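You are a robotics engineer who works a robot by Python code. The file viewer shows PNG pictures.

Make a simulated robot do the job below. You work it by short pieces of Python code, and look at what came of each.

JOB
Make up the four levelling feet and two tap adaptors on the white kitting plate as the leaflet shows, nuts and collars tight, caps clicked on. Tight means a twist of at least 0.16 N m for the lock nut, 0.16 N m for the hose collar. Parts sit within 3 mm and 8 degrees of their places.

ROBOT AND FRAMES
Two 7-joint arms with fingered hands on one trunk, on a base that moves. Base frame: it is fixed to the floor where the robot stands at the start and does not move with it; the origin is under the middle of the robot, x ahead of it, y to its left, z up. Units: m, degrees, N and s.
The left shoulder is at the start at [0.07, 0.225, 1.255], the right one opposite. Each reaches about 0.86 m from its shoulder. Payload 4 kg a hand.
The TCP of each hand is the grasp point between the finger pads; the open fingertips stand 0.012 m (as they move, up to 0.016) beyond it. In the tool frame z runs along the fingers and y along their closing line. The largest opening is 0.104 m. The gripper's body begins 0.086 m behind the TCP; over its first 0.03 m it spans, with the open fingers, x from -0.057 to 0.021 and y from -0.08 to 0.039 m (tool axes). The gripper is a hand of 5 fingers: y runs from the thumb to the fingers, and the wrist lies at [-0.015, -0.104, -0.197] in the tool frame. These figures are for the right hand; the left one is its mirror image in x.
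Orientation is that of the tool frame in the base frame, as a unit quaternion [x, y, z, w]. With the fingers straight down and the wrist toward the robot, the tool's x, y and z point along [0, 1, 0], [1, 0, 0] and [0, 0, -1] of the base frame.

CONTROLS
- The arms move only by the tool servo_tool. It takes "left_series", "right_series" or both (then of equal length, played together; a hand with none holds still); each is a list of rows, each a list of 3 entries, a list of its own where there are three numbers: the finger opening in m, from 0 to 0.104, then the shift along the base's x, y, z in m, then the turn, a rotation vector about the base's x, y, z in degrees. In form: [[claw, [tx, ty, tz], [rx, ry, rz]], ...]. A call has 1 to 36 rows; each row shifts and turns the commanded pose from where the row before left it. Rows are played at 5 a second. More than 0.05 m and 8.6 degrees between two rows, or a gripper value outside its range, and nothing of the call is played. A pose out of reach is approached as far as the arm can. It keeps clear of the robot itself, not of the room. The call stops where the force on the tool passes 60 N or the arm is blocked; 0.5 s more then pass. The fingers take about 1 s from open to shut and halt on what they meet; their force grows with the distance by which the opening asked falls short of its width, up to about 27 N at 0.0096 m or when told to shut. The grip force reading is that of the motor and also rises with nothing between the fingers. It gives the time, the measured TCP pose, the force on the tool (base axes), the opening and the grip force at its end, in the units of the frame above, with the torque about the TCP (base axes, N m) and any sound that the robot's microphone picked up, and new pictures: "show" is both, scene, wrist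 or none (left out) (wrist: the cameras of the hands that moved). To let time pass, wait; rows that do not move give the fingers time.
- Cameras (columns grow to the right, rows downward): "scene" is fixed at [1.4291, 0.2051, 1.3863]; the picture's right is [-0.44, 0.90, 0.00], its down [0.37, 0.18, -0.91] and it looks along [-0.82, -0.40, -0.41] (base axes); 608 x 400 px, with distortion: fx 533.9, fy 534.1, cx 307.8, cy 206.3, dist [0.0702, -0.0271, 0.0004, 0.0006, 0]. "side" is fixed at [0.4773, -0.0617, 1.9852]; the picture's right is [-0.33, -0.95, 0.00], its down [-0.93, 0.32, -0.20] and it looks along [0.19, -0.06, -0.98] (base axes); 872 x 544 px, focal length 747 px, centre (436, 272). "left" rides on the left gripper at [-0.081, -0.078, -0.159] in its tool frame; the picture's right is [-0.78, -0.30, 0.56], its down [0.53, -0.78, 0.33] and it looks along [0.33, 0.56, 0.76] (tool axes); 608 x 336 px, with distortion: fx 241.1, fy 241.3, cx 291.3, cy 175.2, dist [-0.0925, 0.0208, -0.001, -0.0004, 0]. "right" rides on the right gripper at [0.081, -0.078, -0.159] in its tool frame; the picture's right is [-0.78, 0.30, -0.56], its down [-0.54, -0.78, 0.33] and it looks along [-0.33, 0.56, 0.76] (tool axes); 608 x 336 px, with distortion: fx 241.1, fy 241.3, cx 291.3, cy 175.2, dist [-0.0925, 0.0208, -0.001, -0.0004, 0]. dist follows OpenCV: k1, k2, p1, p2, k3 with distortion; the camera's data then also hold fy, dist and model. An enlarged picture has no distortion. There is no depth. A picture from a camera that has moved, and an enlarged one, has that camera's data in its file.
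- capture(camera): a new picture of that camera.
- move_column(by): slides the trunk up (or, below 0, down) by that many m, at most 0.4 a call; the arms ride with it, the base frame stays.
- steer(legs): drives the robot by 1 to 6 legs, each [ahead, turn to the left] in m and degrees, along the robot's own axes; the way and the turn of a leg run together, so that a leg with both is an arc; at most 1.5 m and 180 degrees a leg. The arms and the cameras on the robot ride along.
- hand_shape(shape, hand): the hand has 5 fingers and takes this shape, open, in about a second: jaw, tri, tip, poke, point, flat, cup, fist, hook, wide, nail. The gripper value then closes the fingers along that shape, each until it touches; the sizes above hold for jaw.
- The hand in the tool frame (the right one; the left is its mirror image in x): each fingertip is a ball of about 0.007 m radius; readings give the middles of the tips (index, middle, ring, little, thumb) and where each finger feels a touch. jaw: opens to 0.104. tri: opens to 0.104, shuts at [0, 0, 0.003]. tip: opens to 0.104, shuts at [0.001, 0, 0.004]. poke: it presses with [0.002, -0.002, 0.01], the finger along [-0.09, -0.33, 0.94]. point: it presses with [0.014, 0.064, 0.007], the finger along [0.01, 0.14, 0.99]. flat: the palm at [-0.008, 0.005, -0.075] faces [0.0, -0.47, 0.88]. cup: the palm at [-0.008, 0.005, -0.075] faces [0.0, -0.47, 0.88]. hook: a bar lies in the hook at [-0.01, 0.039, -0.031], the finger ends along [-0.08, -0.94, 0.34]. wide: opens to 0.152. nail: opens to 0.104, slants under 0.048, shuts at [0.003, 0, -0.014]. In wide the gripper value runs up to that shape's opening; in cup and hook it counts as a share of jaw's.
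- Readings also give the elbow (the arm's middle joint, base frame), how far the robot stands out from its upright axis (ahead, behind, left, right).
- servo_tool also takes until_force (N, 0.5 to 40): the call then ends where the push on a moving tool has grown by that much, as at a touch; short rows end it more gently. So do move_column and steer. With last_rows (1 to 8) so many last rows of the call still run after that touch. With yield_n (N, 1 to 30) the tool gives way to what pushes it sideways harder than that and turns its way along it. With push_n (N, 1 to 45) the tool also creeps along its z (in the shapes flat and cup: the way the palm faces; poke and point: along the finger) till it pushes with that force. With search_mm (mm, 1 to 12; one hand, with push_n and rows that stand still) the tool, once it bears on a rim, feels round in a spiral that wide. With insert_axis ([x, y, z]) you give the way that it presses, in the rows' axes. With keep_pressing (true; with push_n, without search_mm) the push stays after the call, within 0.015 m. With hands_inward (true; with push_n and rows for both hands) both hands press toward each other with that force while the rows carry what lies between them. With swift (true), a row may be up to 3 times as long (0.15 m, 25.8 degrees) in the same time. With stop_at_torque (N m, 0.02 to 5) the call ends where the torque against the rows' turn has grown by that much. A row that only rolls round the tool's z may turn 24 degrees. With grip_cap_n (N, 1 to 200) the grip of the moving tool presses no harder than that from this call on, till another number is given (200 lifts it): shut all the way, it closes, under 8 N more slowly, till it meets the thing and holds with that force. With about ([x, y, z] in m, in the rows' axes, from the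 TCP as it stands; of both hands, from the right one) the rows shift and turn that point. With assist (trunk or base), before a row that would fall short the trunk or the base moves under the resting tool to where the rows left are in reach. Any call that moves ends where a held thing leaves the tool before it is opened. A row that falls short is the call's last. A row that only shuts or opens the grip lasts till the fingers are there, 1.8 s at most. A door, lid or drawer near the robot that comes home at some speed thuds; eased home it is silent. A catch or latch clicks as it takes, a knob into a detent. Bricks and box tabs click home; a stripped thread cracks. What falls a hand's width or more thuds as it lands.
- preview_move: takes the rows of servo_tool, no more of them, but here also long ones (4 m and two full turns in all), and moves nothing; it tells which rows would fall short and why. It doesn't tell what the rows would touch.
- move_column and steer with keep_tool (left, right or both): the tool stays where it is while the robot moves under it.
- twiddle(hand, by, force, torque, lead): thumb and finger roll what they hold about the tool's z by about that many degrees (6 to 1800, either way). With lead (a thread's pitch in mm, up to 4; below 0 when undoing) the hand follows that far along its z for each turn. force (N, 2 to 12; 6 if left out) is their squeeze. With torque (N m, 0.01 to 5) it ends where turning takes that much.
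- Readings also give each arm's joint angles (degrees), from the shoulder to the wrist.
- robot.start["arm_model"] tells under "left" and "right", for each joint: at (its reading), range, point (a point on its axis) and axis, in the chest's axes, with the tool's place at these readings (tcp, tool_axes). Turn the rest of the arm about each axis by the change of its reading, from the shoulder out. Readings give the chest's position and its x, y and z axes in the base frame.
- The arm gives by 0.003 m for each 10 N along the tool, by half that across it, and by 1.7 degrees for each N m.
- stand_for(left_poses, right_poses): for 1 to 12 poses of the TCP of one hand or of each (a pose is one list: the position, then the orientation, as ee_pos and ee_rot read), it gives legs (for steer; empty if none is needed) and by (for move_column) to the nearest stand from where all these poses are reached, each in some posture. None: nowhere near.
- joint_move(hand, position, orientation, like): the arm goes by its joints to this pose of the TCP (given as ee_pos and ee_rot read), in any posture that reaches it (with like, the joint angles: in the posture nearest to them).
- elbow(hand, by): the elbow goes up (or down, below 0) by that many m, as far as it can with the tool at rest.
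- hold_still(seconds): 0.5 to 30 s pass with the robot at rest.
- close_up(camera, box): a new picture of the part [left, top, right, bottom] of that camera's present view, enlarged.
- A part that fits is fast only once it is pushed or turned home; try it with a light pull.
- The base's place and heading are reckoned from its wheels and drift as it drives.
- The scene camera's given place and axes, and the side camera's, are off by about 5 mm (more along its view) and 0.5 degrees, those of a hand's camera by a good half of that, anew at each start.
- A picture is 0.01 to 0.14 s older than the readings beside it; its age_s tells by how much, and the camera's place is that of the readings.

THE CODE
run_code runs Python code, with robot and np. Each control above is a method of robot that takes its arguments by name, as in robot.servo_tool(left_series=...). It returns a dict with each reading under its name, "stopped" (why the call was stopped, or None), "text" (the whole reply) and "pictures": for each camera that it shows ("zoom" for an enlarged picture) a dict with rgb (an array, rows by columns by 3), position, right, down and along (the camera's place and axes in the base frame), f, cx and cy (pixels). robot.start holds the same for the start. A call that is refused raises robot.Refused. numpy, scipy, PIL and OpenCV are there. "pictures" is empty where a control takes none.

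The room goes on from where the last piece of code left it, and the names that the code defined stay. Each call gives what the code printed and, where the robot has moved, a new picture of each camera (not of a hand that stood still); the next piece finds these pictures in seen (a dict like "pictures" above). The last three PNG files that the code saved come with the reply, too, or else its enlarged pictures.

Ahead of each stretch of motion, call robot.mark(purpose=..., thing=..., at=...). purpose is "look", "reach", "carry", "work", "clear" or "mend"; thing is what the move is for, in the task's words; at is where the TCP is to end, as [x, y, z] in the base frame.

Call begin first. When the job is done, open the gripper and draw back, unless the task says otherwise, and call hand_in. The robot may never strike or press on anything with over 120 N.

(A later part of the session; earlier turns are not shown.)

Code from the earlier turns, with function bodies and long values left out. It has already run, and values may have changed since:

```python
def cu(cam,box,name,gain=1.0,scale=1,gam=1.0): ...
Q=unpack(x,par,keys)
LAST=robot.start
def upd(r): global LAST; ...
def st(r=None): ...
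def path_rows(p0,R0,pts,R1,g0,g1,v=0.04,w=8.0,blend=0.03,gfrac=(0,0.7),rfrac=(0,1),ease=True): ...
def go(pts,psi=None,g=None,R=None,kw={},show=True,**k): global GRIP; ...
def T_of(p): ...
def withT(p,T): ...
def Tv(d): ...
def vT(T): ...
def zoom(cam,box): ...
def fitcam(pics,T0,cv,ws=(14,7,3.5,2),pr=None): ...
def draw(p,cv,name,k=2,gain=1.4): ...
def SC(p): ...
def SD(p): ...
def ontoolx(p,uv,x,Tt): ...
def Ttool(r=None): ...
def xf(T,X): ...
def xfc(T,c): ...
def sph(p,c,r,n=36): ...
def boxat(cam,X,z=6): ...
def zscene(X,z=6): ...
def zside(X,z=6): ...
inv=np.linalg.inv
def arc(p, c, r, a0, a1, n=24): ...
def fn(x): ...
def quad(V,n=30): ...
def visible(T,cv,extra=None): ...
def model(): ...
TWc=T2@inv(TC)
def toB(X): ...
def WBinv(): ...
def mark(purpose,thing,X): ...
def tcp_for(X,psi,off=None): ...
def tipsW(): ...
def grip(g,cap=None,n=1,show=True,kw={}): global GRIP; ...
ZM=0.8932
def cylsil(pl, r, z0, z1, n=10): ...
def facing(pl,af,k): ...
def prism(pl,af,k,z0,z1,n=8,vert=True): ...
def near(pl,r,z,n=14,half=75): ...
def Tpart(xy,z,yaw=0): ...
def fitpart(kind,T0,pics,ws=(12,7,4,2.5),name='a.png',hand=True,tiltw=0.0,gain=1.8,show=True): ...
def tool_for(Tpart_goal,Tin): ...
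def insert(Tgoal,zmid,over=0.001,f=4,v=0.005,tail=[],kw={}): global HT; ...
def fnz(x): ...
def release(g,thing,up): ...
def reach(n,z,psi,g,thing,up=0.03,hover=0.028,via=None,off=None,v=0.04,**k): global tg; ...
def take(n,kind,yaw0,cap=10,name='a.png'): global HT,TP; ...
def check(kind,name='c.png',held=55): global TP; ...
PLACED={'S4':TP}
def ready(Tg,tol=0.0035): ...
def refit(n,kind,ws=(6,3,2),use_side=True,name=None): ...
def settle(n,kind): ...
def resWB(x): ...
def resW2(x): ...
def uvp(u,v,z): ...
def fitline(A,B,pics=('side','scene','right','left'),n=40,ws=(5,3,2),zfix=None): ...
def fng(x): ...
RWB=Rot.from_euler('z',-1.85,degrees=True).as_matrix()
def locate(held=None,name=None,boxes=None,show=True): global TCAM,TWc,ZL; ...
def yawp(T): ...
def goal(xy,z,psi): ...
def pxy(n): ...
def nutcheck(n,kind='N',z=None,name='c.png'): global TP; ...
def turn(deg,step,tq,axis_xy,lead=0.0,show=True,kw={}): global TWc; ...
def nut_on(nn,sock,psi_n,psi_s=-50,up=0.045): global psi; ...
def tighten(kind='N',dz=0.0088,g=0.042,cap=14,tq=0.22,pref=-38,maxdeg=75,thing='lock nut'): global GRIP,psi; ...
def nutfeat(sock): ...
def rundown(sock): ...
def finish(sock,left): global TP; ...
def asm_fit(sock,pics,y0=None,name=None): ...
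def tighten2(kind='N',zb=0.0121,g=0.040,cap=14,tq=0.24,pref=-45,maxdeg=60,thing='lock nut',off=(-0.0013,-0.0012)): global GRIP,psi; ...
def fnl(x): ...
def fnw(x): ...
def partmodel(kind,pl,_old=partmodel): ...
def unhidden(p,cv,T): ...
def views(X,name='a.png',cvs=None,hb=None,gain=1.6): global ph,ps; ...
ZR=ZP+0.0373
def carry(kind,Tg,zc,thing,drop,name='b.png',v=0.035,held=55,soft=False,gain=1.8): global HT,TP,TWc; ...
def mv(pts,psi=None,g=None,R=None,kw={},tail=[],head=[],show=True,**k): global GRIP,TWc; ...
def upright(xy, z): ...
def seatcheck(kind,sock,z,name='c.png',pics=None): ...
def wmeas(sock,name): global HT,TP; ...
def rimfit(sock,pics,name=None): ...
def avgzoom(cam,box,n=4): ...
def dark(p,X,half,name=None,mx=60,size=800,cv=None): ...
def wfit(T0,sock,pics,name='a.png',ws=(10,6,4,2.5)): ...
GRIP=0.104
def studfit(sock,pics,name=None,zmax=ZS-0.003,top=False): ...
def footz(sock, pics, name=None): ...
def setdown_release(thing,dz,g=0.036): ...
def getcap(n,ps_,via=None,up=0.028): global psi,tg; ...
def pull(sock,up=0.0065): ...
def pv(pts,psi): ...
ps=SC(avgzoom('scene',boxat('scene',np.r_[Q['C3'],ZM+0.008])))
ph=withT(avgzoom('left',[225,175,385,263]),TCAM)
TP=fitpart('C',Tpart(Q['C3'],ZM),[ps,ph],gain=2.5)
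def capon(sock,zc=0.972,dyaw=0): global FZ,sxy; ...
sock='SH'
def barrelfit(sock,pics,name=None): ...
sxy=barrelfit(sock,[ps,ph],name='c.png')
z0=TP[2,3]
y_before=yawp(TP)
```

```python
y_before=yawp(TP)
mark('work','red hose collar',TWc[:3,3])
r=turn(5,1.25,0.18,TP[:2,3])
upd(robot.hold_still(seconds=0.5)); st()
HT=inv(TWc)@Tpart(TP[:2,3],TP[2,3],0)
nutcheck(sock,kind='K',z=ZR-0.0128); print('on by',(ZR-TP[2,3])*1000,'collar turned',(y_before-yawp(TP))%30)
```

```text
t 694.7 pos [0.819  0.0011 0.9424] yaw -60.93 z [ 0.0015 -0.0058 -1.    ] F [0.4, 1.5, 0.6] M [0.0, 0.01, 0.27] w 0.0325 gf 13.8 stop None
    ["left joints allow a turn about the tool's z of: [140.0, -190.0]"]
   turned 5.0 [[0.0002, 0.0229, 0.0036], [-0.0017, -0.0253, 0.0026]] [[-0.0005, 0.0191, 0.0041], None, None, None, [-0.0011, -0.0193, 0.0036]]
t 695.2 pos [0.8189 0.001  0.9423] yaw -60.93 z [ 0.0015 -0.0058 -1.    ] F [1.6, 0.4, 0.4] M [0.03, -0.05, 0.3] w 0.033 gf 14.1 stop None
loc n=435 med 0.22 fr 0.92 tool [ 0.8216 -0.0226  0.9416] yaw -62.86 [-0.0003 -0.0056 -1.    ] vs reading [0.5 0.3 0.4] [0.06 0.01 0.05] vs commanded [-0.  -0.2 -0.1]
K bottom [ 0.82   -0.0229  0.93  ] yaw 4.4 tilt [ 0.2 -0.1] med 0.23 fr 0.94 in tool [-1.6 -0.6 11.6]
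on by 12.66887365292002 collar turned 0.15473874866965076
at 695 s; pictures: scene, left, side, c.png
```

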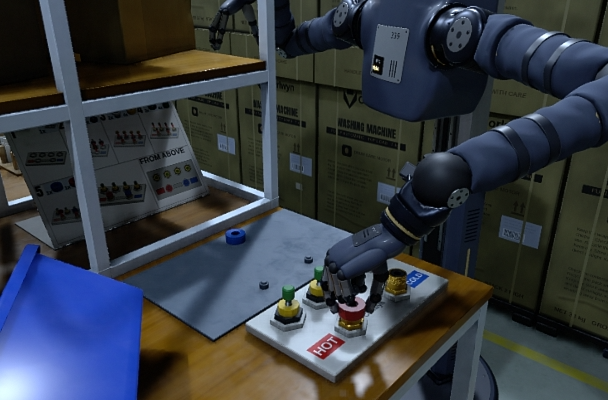

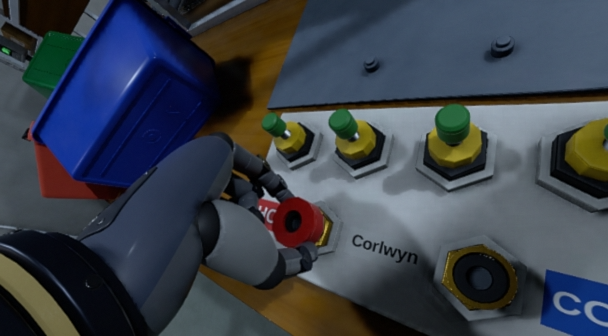

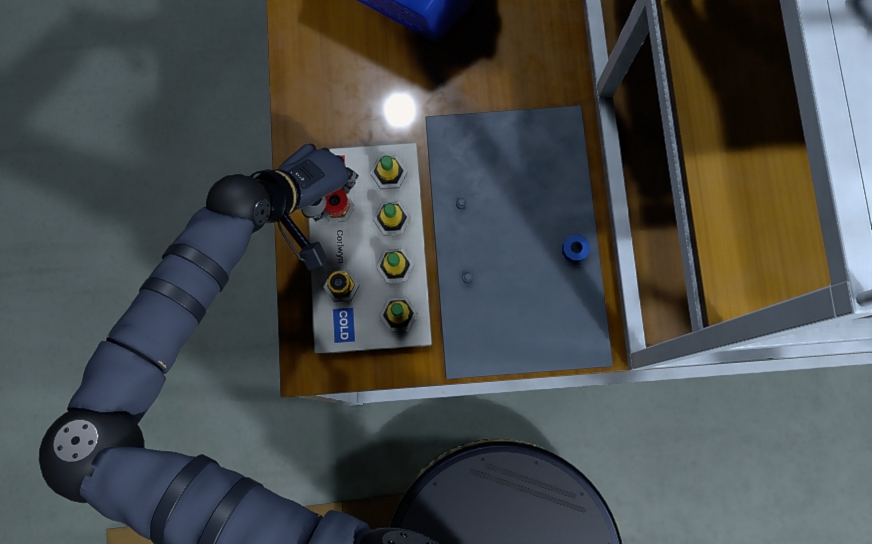

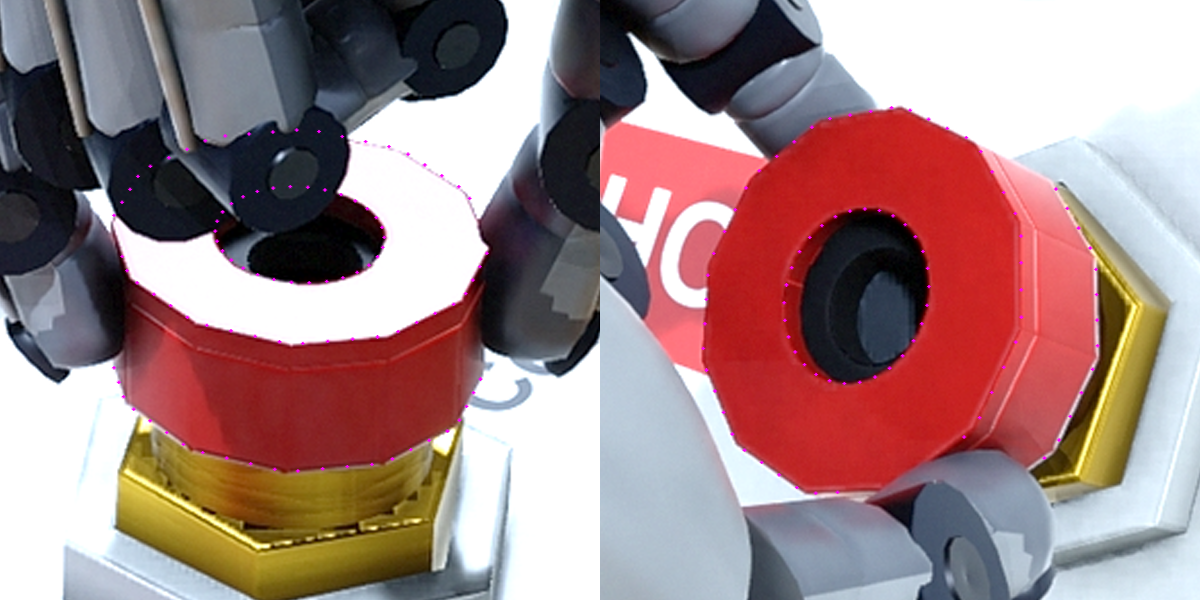

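```python
release(0.054,'red hose collar',0.05)
psi=Q['yblue'][0]-60
reach('blue',ZM+0.0092,psi,0.054,'blue hose collar',up=0.05,via=0.965,off=np.array([-0.0010,-0.0012,0.0035]))
views(np.r_[Q['blue'],ZM+0.02],name=None)
T=fitpart('K',Tpart(Q['blue'],ZM,Q['yblue'][0]),[ps,ph],name='b.png',tiltw=100)
if np.linalg.norm(T[:2,3]-Q['blue'])<0.002:
    tg=tcp_for(np.r_[T[:2,3],ZM+0.0092],psi,off=np.array([-0.0010,-0.0012,0.0035]))
    take('blue','K',Q['yblue'][0],cap=7.5); print(LAST.get('left_touch'))
```

```text
rows 12 t 700.2 pos [ 0.653  -0.32    0.9352] yaw -50.23 z [ 0.0044 -0.0005 -1.    ] F [0.7, 0.1, -0.7] M [0.0, -0.03, -0.03] w 0.0539 gf 0.0 stop None
    ["left joints allow a turn about the tool's z of: [200.0, -60.0]"]
loc n=100 med 0.14 fr 0.96 tool [ 0.6459 -0.3395  0.9327] yaw -52.19 [ 0.0034 -0.0007 -1.    ] vs reading [-0.3  0.1 -0. ] [-0.02  0.04  0.08] vs commanded [-0.8 -0.7 -1.2]
K bottom [ 0.6451 -0.3385  0.8931] yaw 8.2 tilt [0.3 0.1] med 0.31 fr 0.93 in tool [-0.1 -1.4 39.6]
t 702.6 pos [ 0.6563 -0.319   0.9083] yaw -50.23 z [ 0.0044 -0.0005 -1.    ] F [-0.3, 0.5, 0.6] M [0.0, -0.01, -0.03] w 0.0346 gf 7.1 stop None
    ["left joints allow a turn about the tool's z of: [190.0, -60.0]"]
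   tips [[0.0001, 0.0217, 0.0044], [0.0002, -0.0272, 0.0025]]
loc n=31 med 0.09 fr 1.00 tool [ 0.6464 -0.3383  0.9062] yaw -52.04 [ 0.0014 -0.0011 -1.    ] vs reading [-0.6  0.4 -0.1] [-0.   -0.01 -0.07] vs commanded [-0.1  0.5  0.3]
K bottom [ 0.6439 -0.3376  0.8938] yaw 8.9 tilt [ 0.6 -0.6] med 0.46 fr 0.82 in tool [-1.6 -2.1 12.3]
[[0.0004, 0.0175, 0.0043], None, None, None, [0.0003, -0.0209, 0.0027]]
at 703 s; pictures: scene, left, side, b.png, a.png
```

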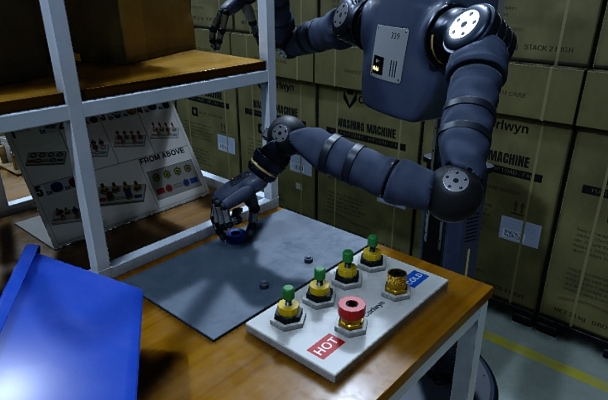

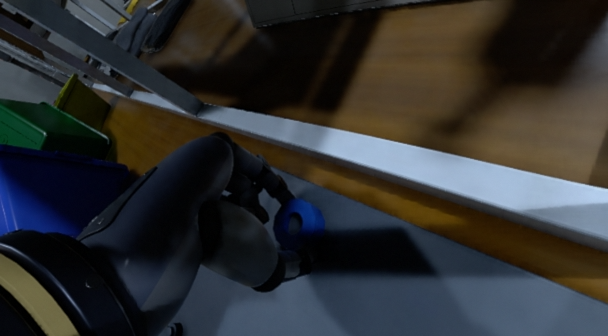

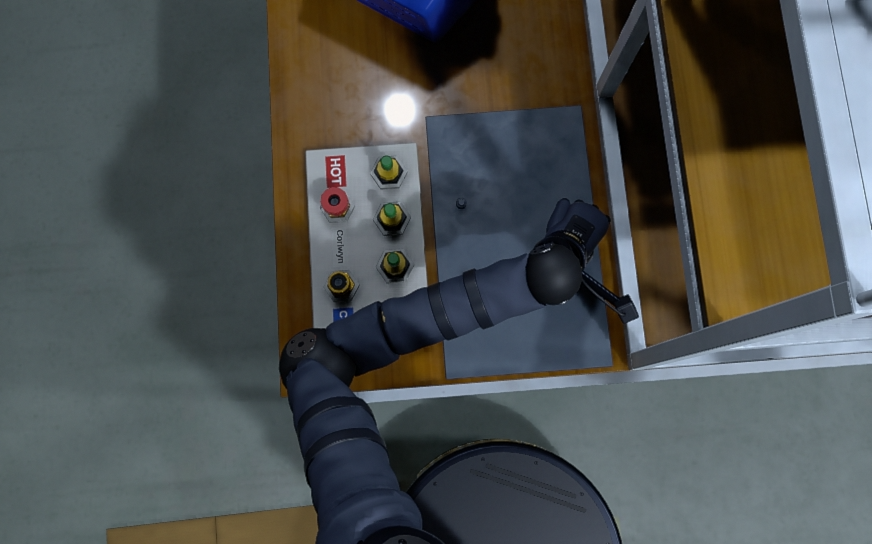

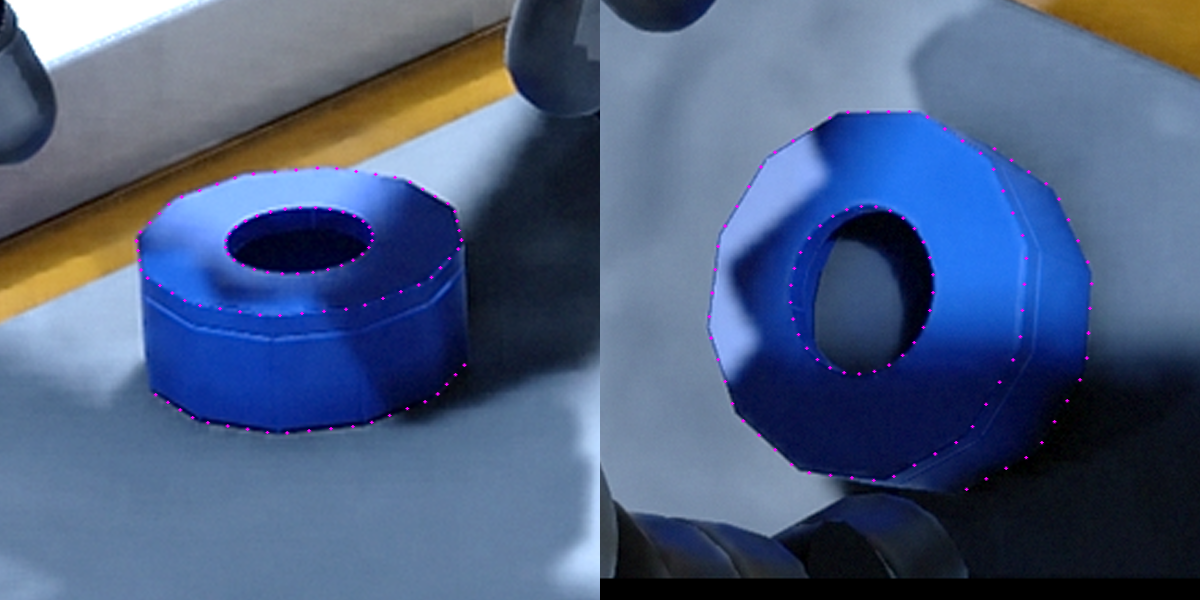

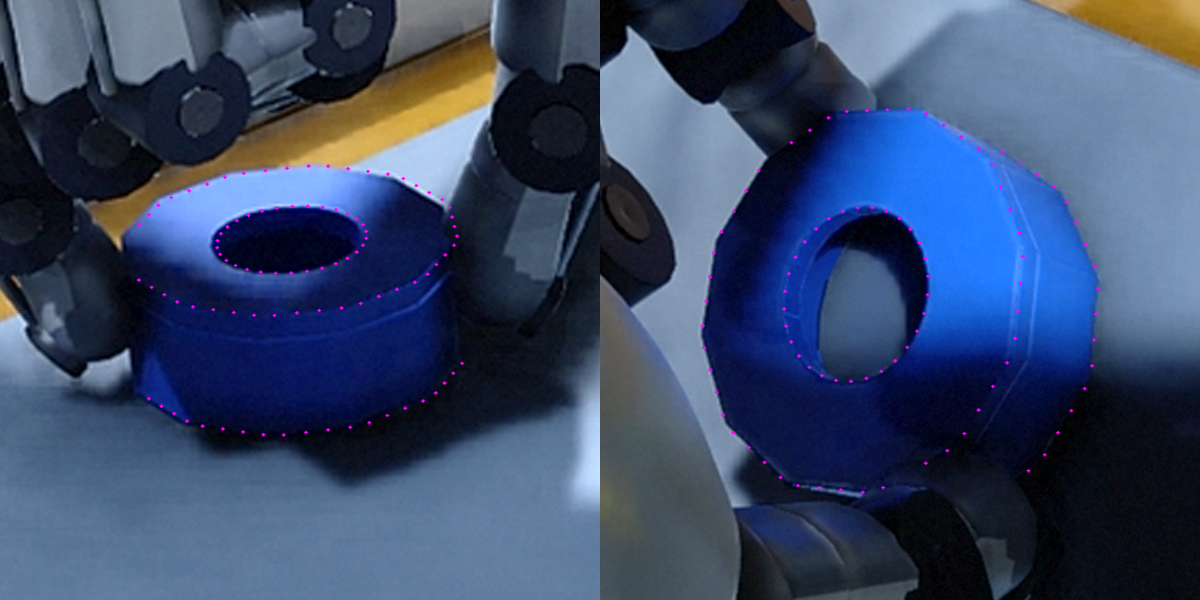

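```python
sock='SC'
for pp in (-45,-55,-65,-75):
    G=tool_for(goal(pxy(sock),ZR+0.006,pp),HT)
    rows=path_rows(TWc[:3,3],TWc[:3,:3],[np.r_[TWc[:2,3],0.989],np.r_[G[:2,3],0.989],G[:3,3]-[0,0,0.019]],G[:3,:3],GRIP,GRIP)
    rows=rows+[[0.0,[0,0,0],[0,0,-5.]]]*7
    rows=[[r[0],[float(a) for a in RWB.T@r[1]],[float(a) for a in RWB.T@r[2]]] for r in rows]
    print(pp,robot.preview_move(left_series=rows)['text'].split('\n')[0][:300])
print([(j['range']) for j in robot.start['arm_model']['left']['joints']] if 'joints' in robot.start['arm_model']['left'] else robot.start['arm_model']['left'])
```

```text
-45 every row is in reach
-55 every row is in reach
-65 every row is in reach
-75 every row is in reach
{'at': [100.21, 41.41, -83.77, 134.15, 67.23, -94.55, 91.26], 'range': [[-66.0, 170.0], [-23.0, 147.0], [-147.0, 147.0], [2.0, 144.0], [-164.0, 164.0], [-115.0, 115.0], [-172.0, 172.0]], 'point': [[0.07, 0.1821, -0.0061], [0.07, 0.2521, -0.0076], [0.1431, 0.3179, 0.0042], [0.3261, 0.4565, 0.0363], [0.3391, 0.3571, 0.0502], [0.3257, 0.1476, 0.069], [0.359, 0.1459, 0.0253]], 'axis': [[0.0, -0.9998, 0.0217], [-0.1774, 0.0214, 0.9839], [-0.7381, -0.6642, -0.1186], [0.2469, -0.1023, -0.9636], [0.0636, 0.994, -0.0892], [-0.796, -0.0034, -0.6053], [-0.6051, 0.0303, 0.7955]], 'slides': [False, False, False, False, False, False, False], 'tcp': [0.431, 0.125, -0.127], 'tool_axes': [[-0.0018, 0.9992, -0.0395], [1.0, 0.002, 0.0041], [0.0042, -0.0395, -0.9992]]}
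at 703 s; pictures: scene, side
```

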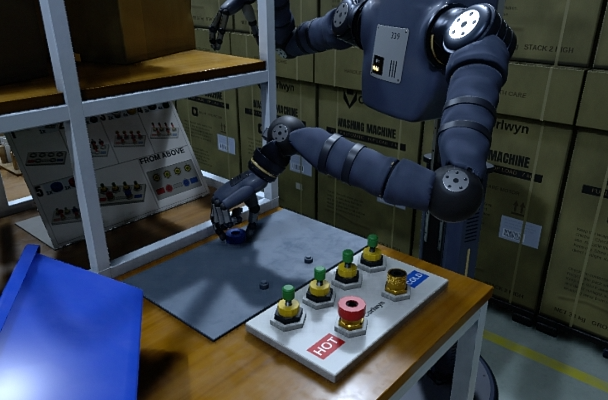

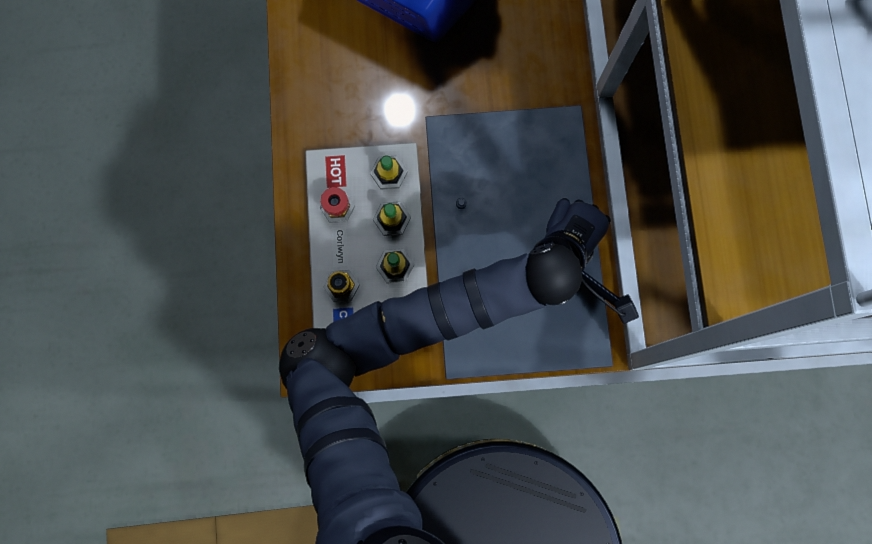

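```python
X=np.r_[pxy(sock),ZR]
a_=SC(avgzoom('scene',boxat('scene',X))); b_=SD(avgzoom('side',boxat('side',X)))
Tw=wfit(Tpart(pxy(sock),ZR-0.0055),sock,[a_,b_],name='a.png')
dr=rimfit(sock,[a_,b_])
assert abs(Tw[2,2])>np.cos(np.radians(6)) and Tw[2,3]<ZR-0.004
carry('K',goal(pxy(sock)+dr,ZR+0.006,-52),0.977,'blue hose collar',0.014,held=45)
sxy=barrelfit(sock,[ps,ph],name=None)
Tg=Tpart(sxy,ZR+0.0022,yawp(TP)); assert ready(Tg)
e=(TP[:2,3]-sxy)*1000
if np.linalg.norm(e)>1.0:
    G=tool_for(Tg,HT); mv([G[:3,3]],R=G[:3,:3],v=0.003)
    check('K',name=None,held=45); HT=inv(TWc)@TP; e=(TP[:2,3]-sxy)*1000
print('off',e.round(1))
if np.linalg.norm(e)<=1.0:
    r=insert(Tpart(sxy,ZR-0.013,yawp(TP)),ZR+0.001,over=0,f=3,v=0.003)
    check('K',held=45); print('collar on by mm',(ZR-TP[2,3])*1000, LAST.get('left_touch'))
```

```text
washer centre off rim [ 0.4  0.2 -2.9] tilt [-1.  -0.7] 0.25 0.8
rim shift mm [ 0.13 -0.31] 0.49 0.85
rows 15 t 706.9 pos [0.7021 0.0268 0.9643] yaw -50.38 z [ 0.0109 -0.0067 -0.9999] F [0.3, 0.1, -0.2] M [0.02, 0.01, 0.0] w 0.0329 gf 7.4 stop None
    ["left joints allow a turn about the tool's z of: [0.0, 0.0]"]
loc n=433 med 0.23 fr 0.88 tool [0.7051 0.0073 0.9626] yaw -52.28 [ 0.0057 -0.006  -1.    ] vs reading [0.5 0.  0.1] [ 0.19 -0.1   0.04] vs commanded [-1.1 -0.2  1.5]
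K bottom [0.704  0.008  0.9487] yaw 7.6 tilt [-0.6  0.1] med 0.35 fr 0.84 in tool [-0.4 -1.4 13.9]
   off mm [ 0.1  0.  -0. ] [[0.0004, 0.018, 0.0048], None, None, None, [0.001, -0.0218, 0.0032]]
barrel shift mm [ 0.33 -0.34] [62, 26] 0.45 0.85
off [-0.1  0.1]
rows 7 t 708.9 pos [0.7036 0.0276 0.951 ] yaw -50.23 z [-0.0048 -0.0102 -0.9999] F [-0.4, 0.3, -0.4] M [0.0, -0.01, 0.01] w 0.0328 gf 8.2 stop stopped in row 7 (left hand): the force on the tool changed by as much as was asked; the commanded pose now lies on the row's line, as far along as the tool got
    ["left joints allow a turn about the tool's z of: [0.0, 0.0]", "stopped in row 7 (left hand): the force on the tool changed by as much as was asked; the commanded pose now lies on the row's line, as far along as the tool got"]
loc n=416 med 0.17 fr 0.90 tool [0.7056 0.0073 0.9491] yaw -52.20 [-0.0075 -0.011  -0.9999] vs reading [-0.  -0.   0.2] [ 0.05 -0.09  0.01] vs commanded [-0.4 -0.  -0.8]
K bottom [0.7041 0.0081 0.9354] yaw 7.8 tilt [0.2 0.4] med 0.28 fr 0.89 in tool [-0.5 -1.6 13.7]
collar on by mm 7.336024648189277 [[-0.0001, 0.0179, 0.004], None, None, None, [0.0012, -0.0208, 0.0028]]
at 709 s; pictures: scene, left, side, a.png, b.png, c.png
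```

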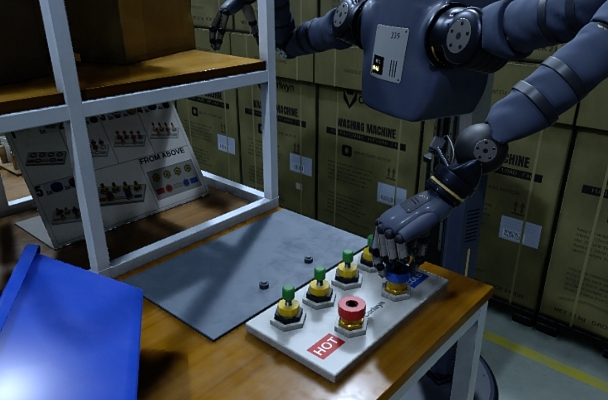

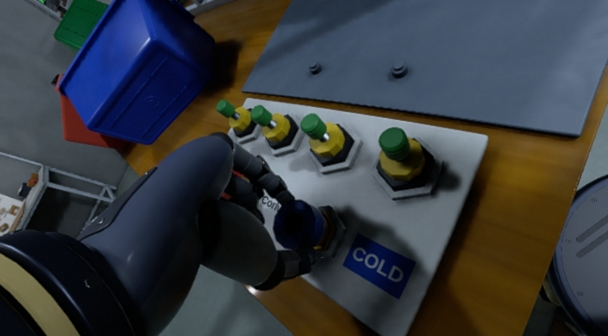

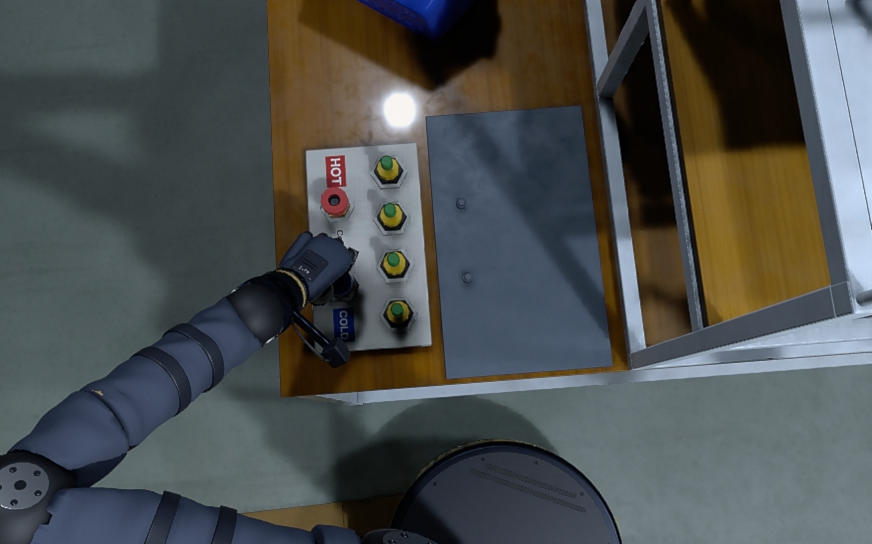

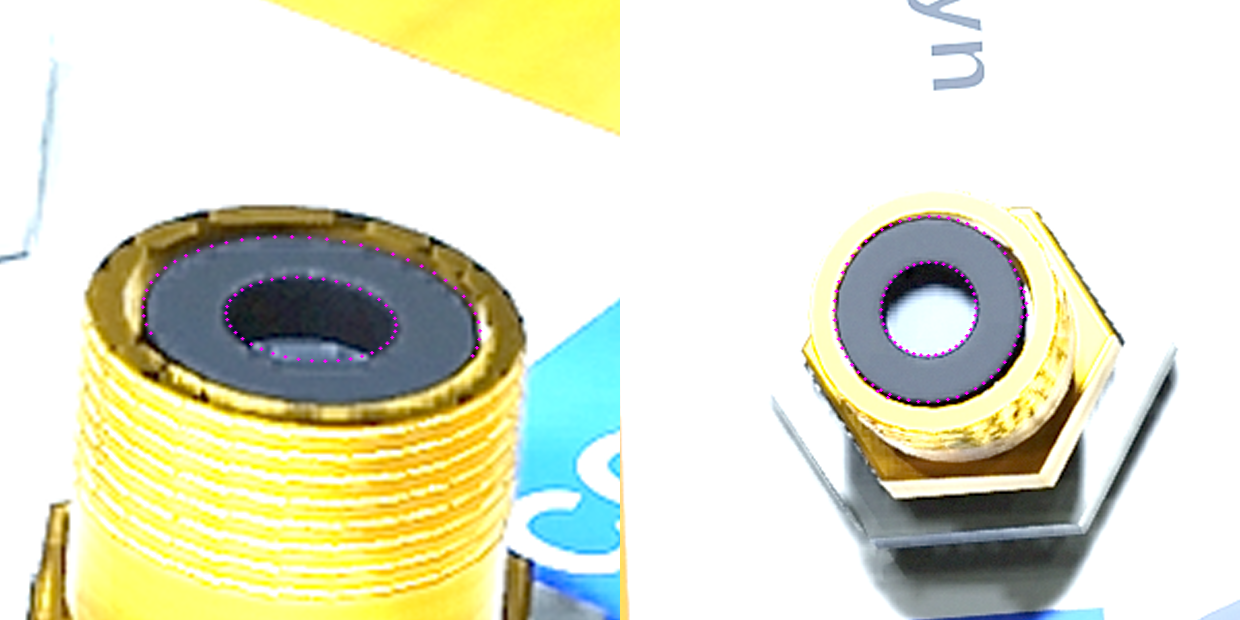

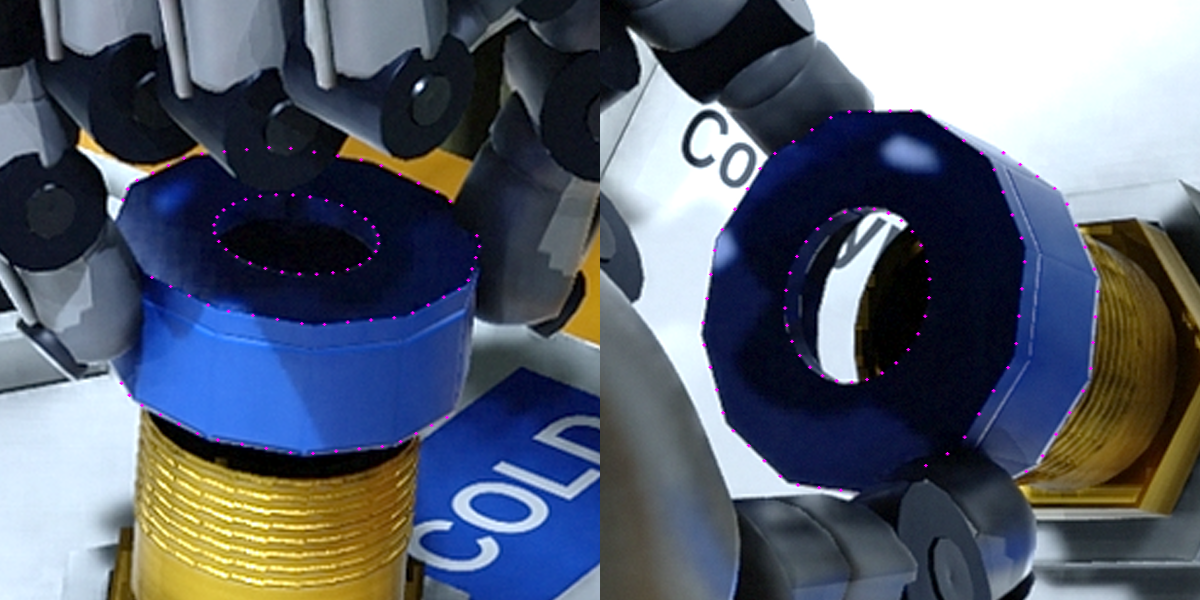

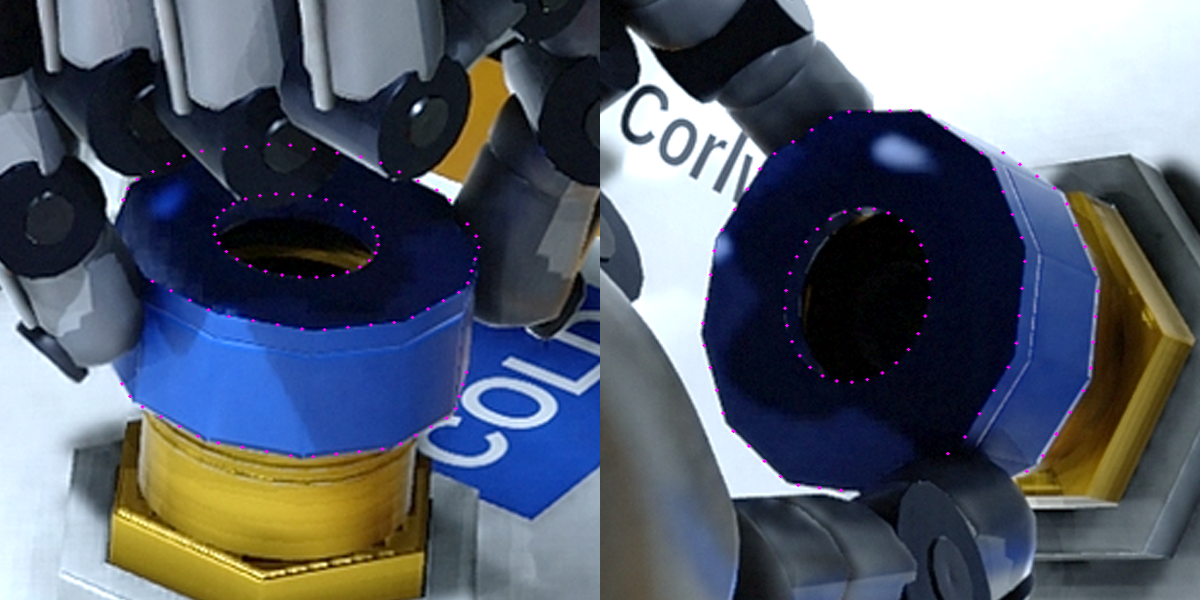

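```python
PLACED['SC'][:2,3]=sxy
print(LAST['left_joint angles'] if 'left_joint angles' in LAST else [k for k in LAST if 'joint' in k])
mark('work','blue hose collar',TWc[:3,3]-[0,0,0.0055])
z0=TP[2,3]; HT=inv(TWc)@TP
r=upd(robot.twiddle(hand='left',by=900,force=6,lead=2.3)); st()
nutcheck(sock,kind='K',z=z0-0.0048); print('sank mm',(z0-TP[2,3])*1000,'on by',(ZR-TP[2,3])*1000); print(np.array(LAST['left_fingertips'])[[0,4]])
```

```text
[14.2, 110.9, -53.4, 122.2, 69.3, -10.1, 24.2]
t 764.3 pos [0.7036 0.0272 0.9458] yaw -50.48 z [-0.0048 -0.0102 -0.9999] F [0.6, -0.2, -0.9] M [0.01, 0.02, 0.02] w 0.0409 gf 0.1 stop None
    ['fingers rolled: 898.0', 'strokes: 28']
loc n=421 med 0.21 fr 0.90 tool [0.7059 0.0078 0.9454] yaw -52.25 [-0.0072 -0.0112 -0.9999] vs reading [ 0.8 -0.2 -0.3] [ 0.05 -0.1  -0.04] vs commanded [ 0.4  0.4 -3.7]
K bottom [0.7036 0.0079 0.9299] yaw 15.3 tilt [ 0.2 -0.1] med 0.31 fr 0.88 in tool [-1.6 -1.7 15.5]
sank mm 5.472871536654544 on by 12.808896184843821
[[-0.001   0.0268  0.0036]
 [ 0.0012 -0.0303  0.0019]]
at 764 s; pictures: scene, left, side, c.png
```

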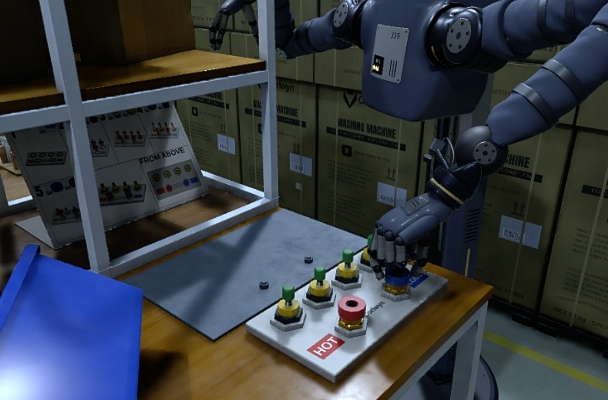

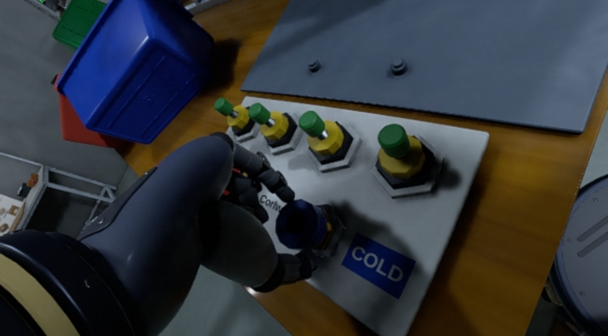

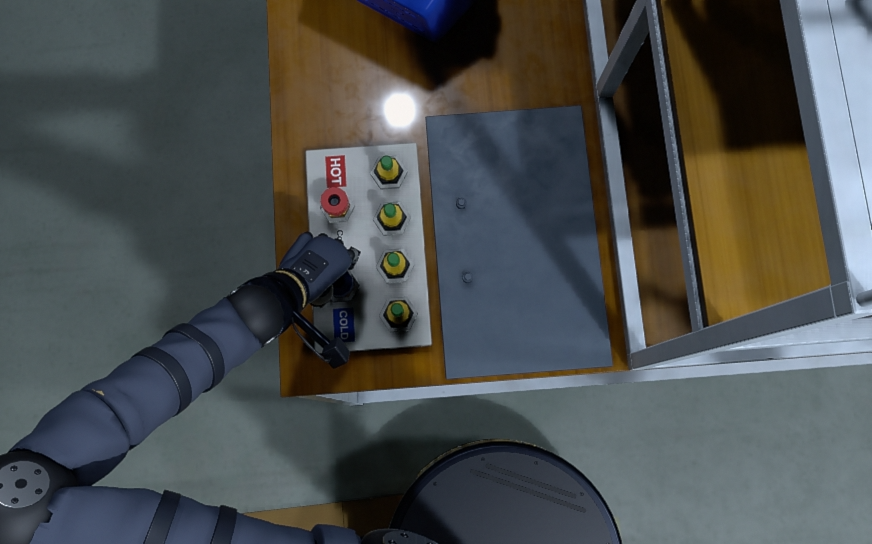

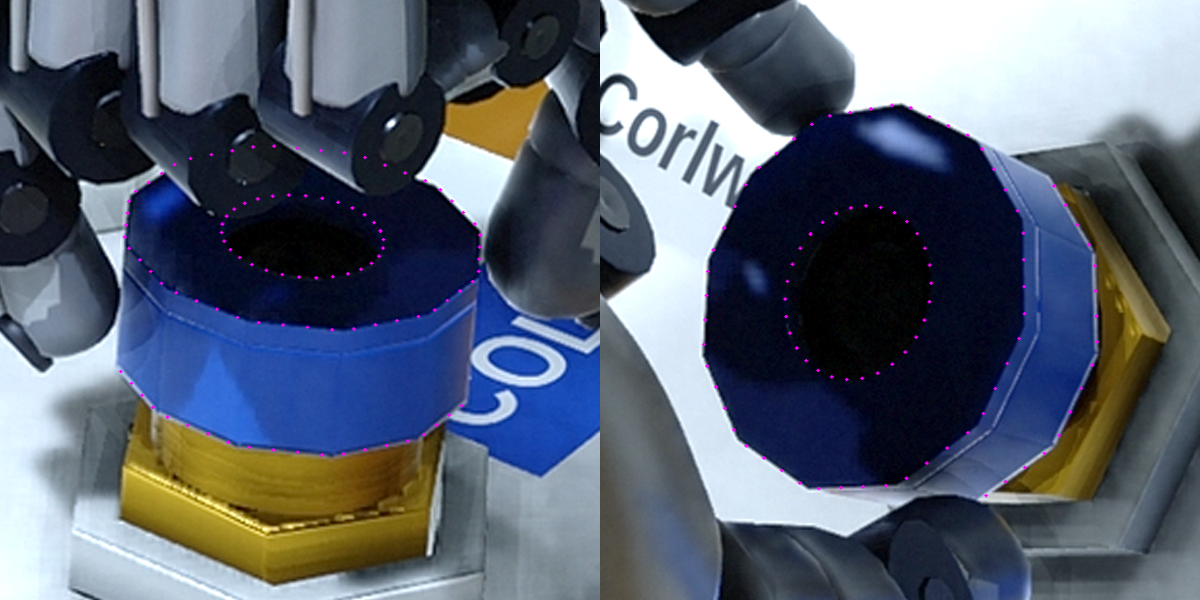

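```python
y_before=yawp(TP)
r=tighten2(kind='K',zb=0.0121,g=0.048,cap=14,tq=0.26,pref=-75,maxdeg=45,thing='blue hose collar')
if r['stopped'] and 'torque' in r['stopped'] and r['left_moment'][2]<0.22:
    need=min(5,(0.27-r['left_moment'][2])/0.033)
    r=turn(need,1.25,0.2,TP[:2,3])
upd(robot.hold_still(seconds=0.5)); st()
HT=inv(TWc)@Tpart(TP[:2,3],TP[2,3],0)
nutcheck(sock,kind='K',z=ZR-0.0128); print('on by',(ZR-TP[2,3])*1000,'collar turned',(y_before-yawp(TP))%30)
```

```text
pinch error [-1.1 -0.6 -0.2]
pinch error [0.  0.3 0.1]
t 768.2 pos [0.7023 0.0277 0.9434] yaw -72.64 z [ 0.0079  0.0012 -1.    ] F [0.2, 0.8, -0.3] M [-0.02, -0.02, -0.01] w 0.0336 gf 13.7 stop None
    ["left joints allow a turn about the tool's z of: [160.0, -10.0]"]
   tips [[0.0004, 0.0235, 0.0041], [-0.0001, -0.0254, 0.0032]]
t 770.0 pos [0.7042 0.0277 0.9437] yaw -85.18 z [ 0.0037  0.0062 -1.    ] F [-0.7, 1.8, 0.4] M [-0.05, -0.01, 0.26] w 0.0316 gf 13.7 stop stopped in row 5 (left hand): the torque grew by the amount asked; the commanded pose is now the measured one
    ["left joints allow a turn about the tool's z of: [150.0, -20.0]", 'stopped in row 5 (left hand): the torque grew by the amount asked; the commanded pose is now the measured one']
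   turned 12.5 [[0.0004, 0.0222, 0.0045], [-0.0022, -0.0251, 0.0029]] [[-0.0018, 0.0188, 0.004], None, None, None, [-0.0019, -0.0196, 0.0035]]
t 770.6 pos [0.7038 0.0276 0.9438] yaw -85.18 z [ 0.0037  0.0062 -1.    ] F [-3.0, 0.8, 0.7] M [0.0, -0.04, 0.27] w 0.031 gf 14.1 stop None
loc n=318 med 0.14 fr 0.96 tool [0.7058 0.0073 0.9425] yaw -86.97 [ 0.001   0.0066 -1.    ] vs reading [-0.2 -0.7  0.4] [-0.02 -0.03 -0.07] vs commanded [-1.1  0.1  0.1]
K bottom [0.7037 0.0078 0.93  ] yaw 12.2 tilt [ 0.  -0.7] med 0.26 fr 0.85 in tool [-2.1 -0.5 12.5]
on by 12.749413040574197 collar turned 3.137665279318419
at 771 s; pictures: scene, left, side, c.png
```

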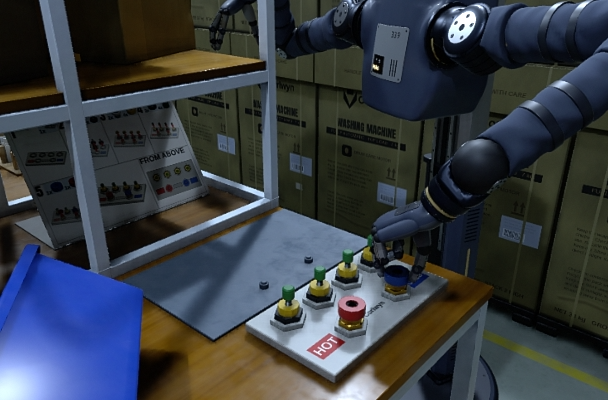

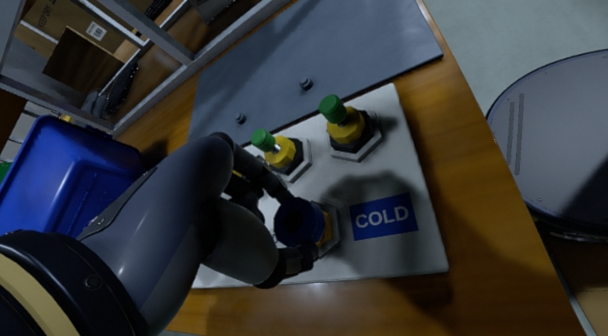

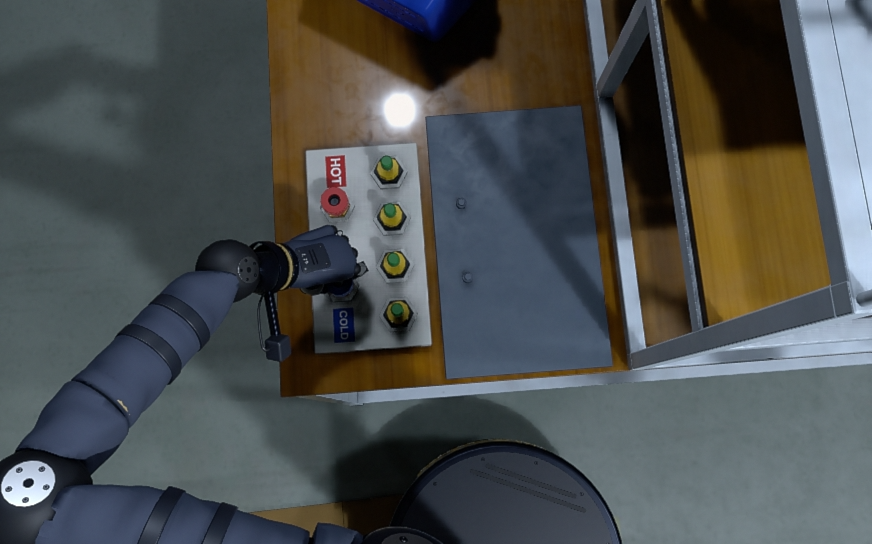

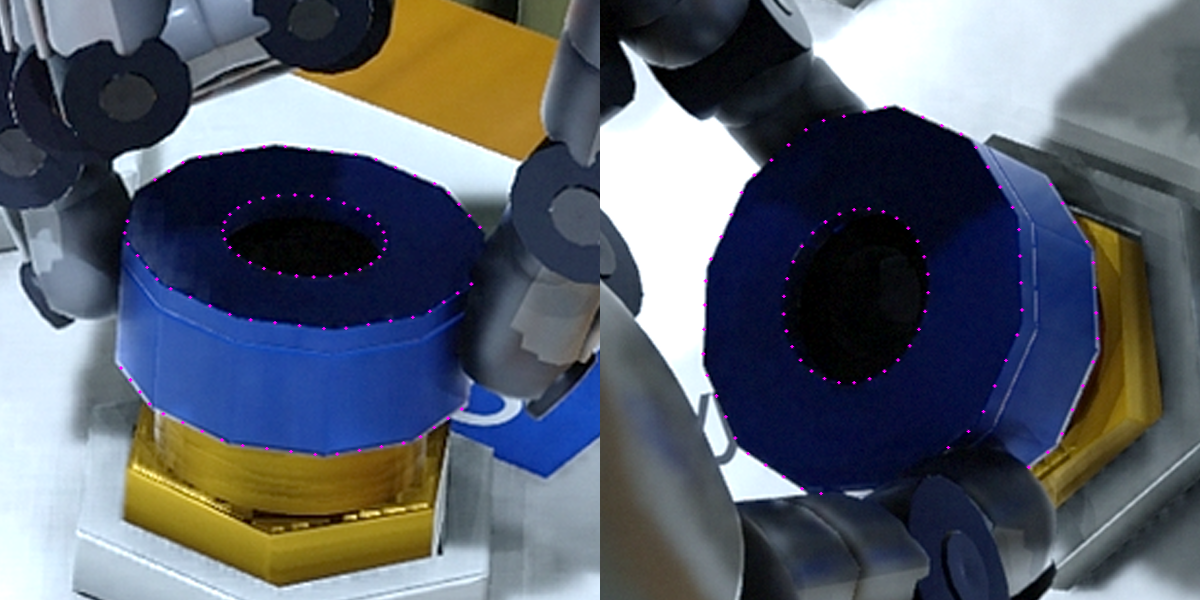

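```python
p0=TWc[:3,3].copy(); end=np.array([0.69,0.115,1.04])
pts=[p0+[0,0,0.06],end]
rows=path_rows(p0,TWc[:3,:3],pts,TWc[:3,:3],0.056,0.09)
rows=[[r[0],[float(a) for a in RWB.T@r[1]],[float(a) for a in RWB.T@r[2]]] for r in rows]
tx=robot.preview_move(left_series=rows)['text']; print(tx[:200])
if tx.startswith('every row'):
    mark('clear','blue hose collar',end)
    grip(0.056,show=False)
    mv(pts,g=0.09,v=0.035,gfrac=(0.35,0.9),blend=0.025)
cu('scene',[235,215,455,360],'a.png',gain=1.5,scale=2)
cu('side',[270,135,480,365],'b.png',gain=1.4,scale=1.6)
```

```text
every row is in reach
left fingertips at the last pose, as now bent (base frame): [[0.686, 0.111, 1.037], [0.692, 0.137, 1.099], [0.708, 0.14, 1.107], [0.72, 0.143, 1.111], [0.679, 0.159, 1.038]]
rows 7 t 774.0 pos [0.6836 0.1329 1.0407] yaw -85.76 z [ 0.0039  0.0041 -1.    ] F [-0.1, 0.3, 0.1] M [0.02, 0.03, 0.01] w 0.0923 gf 0.1 stop None
    ["left joints allow a turn about the tool's z of: [90.0, -80.0]"]
at 774 s; pictures: scene, left, side, a.png, b.png
```

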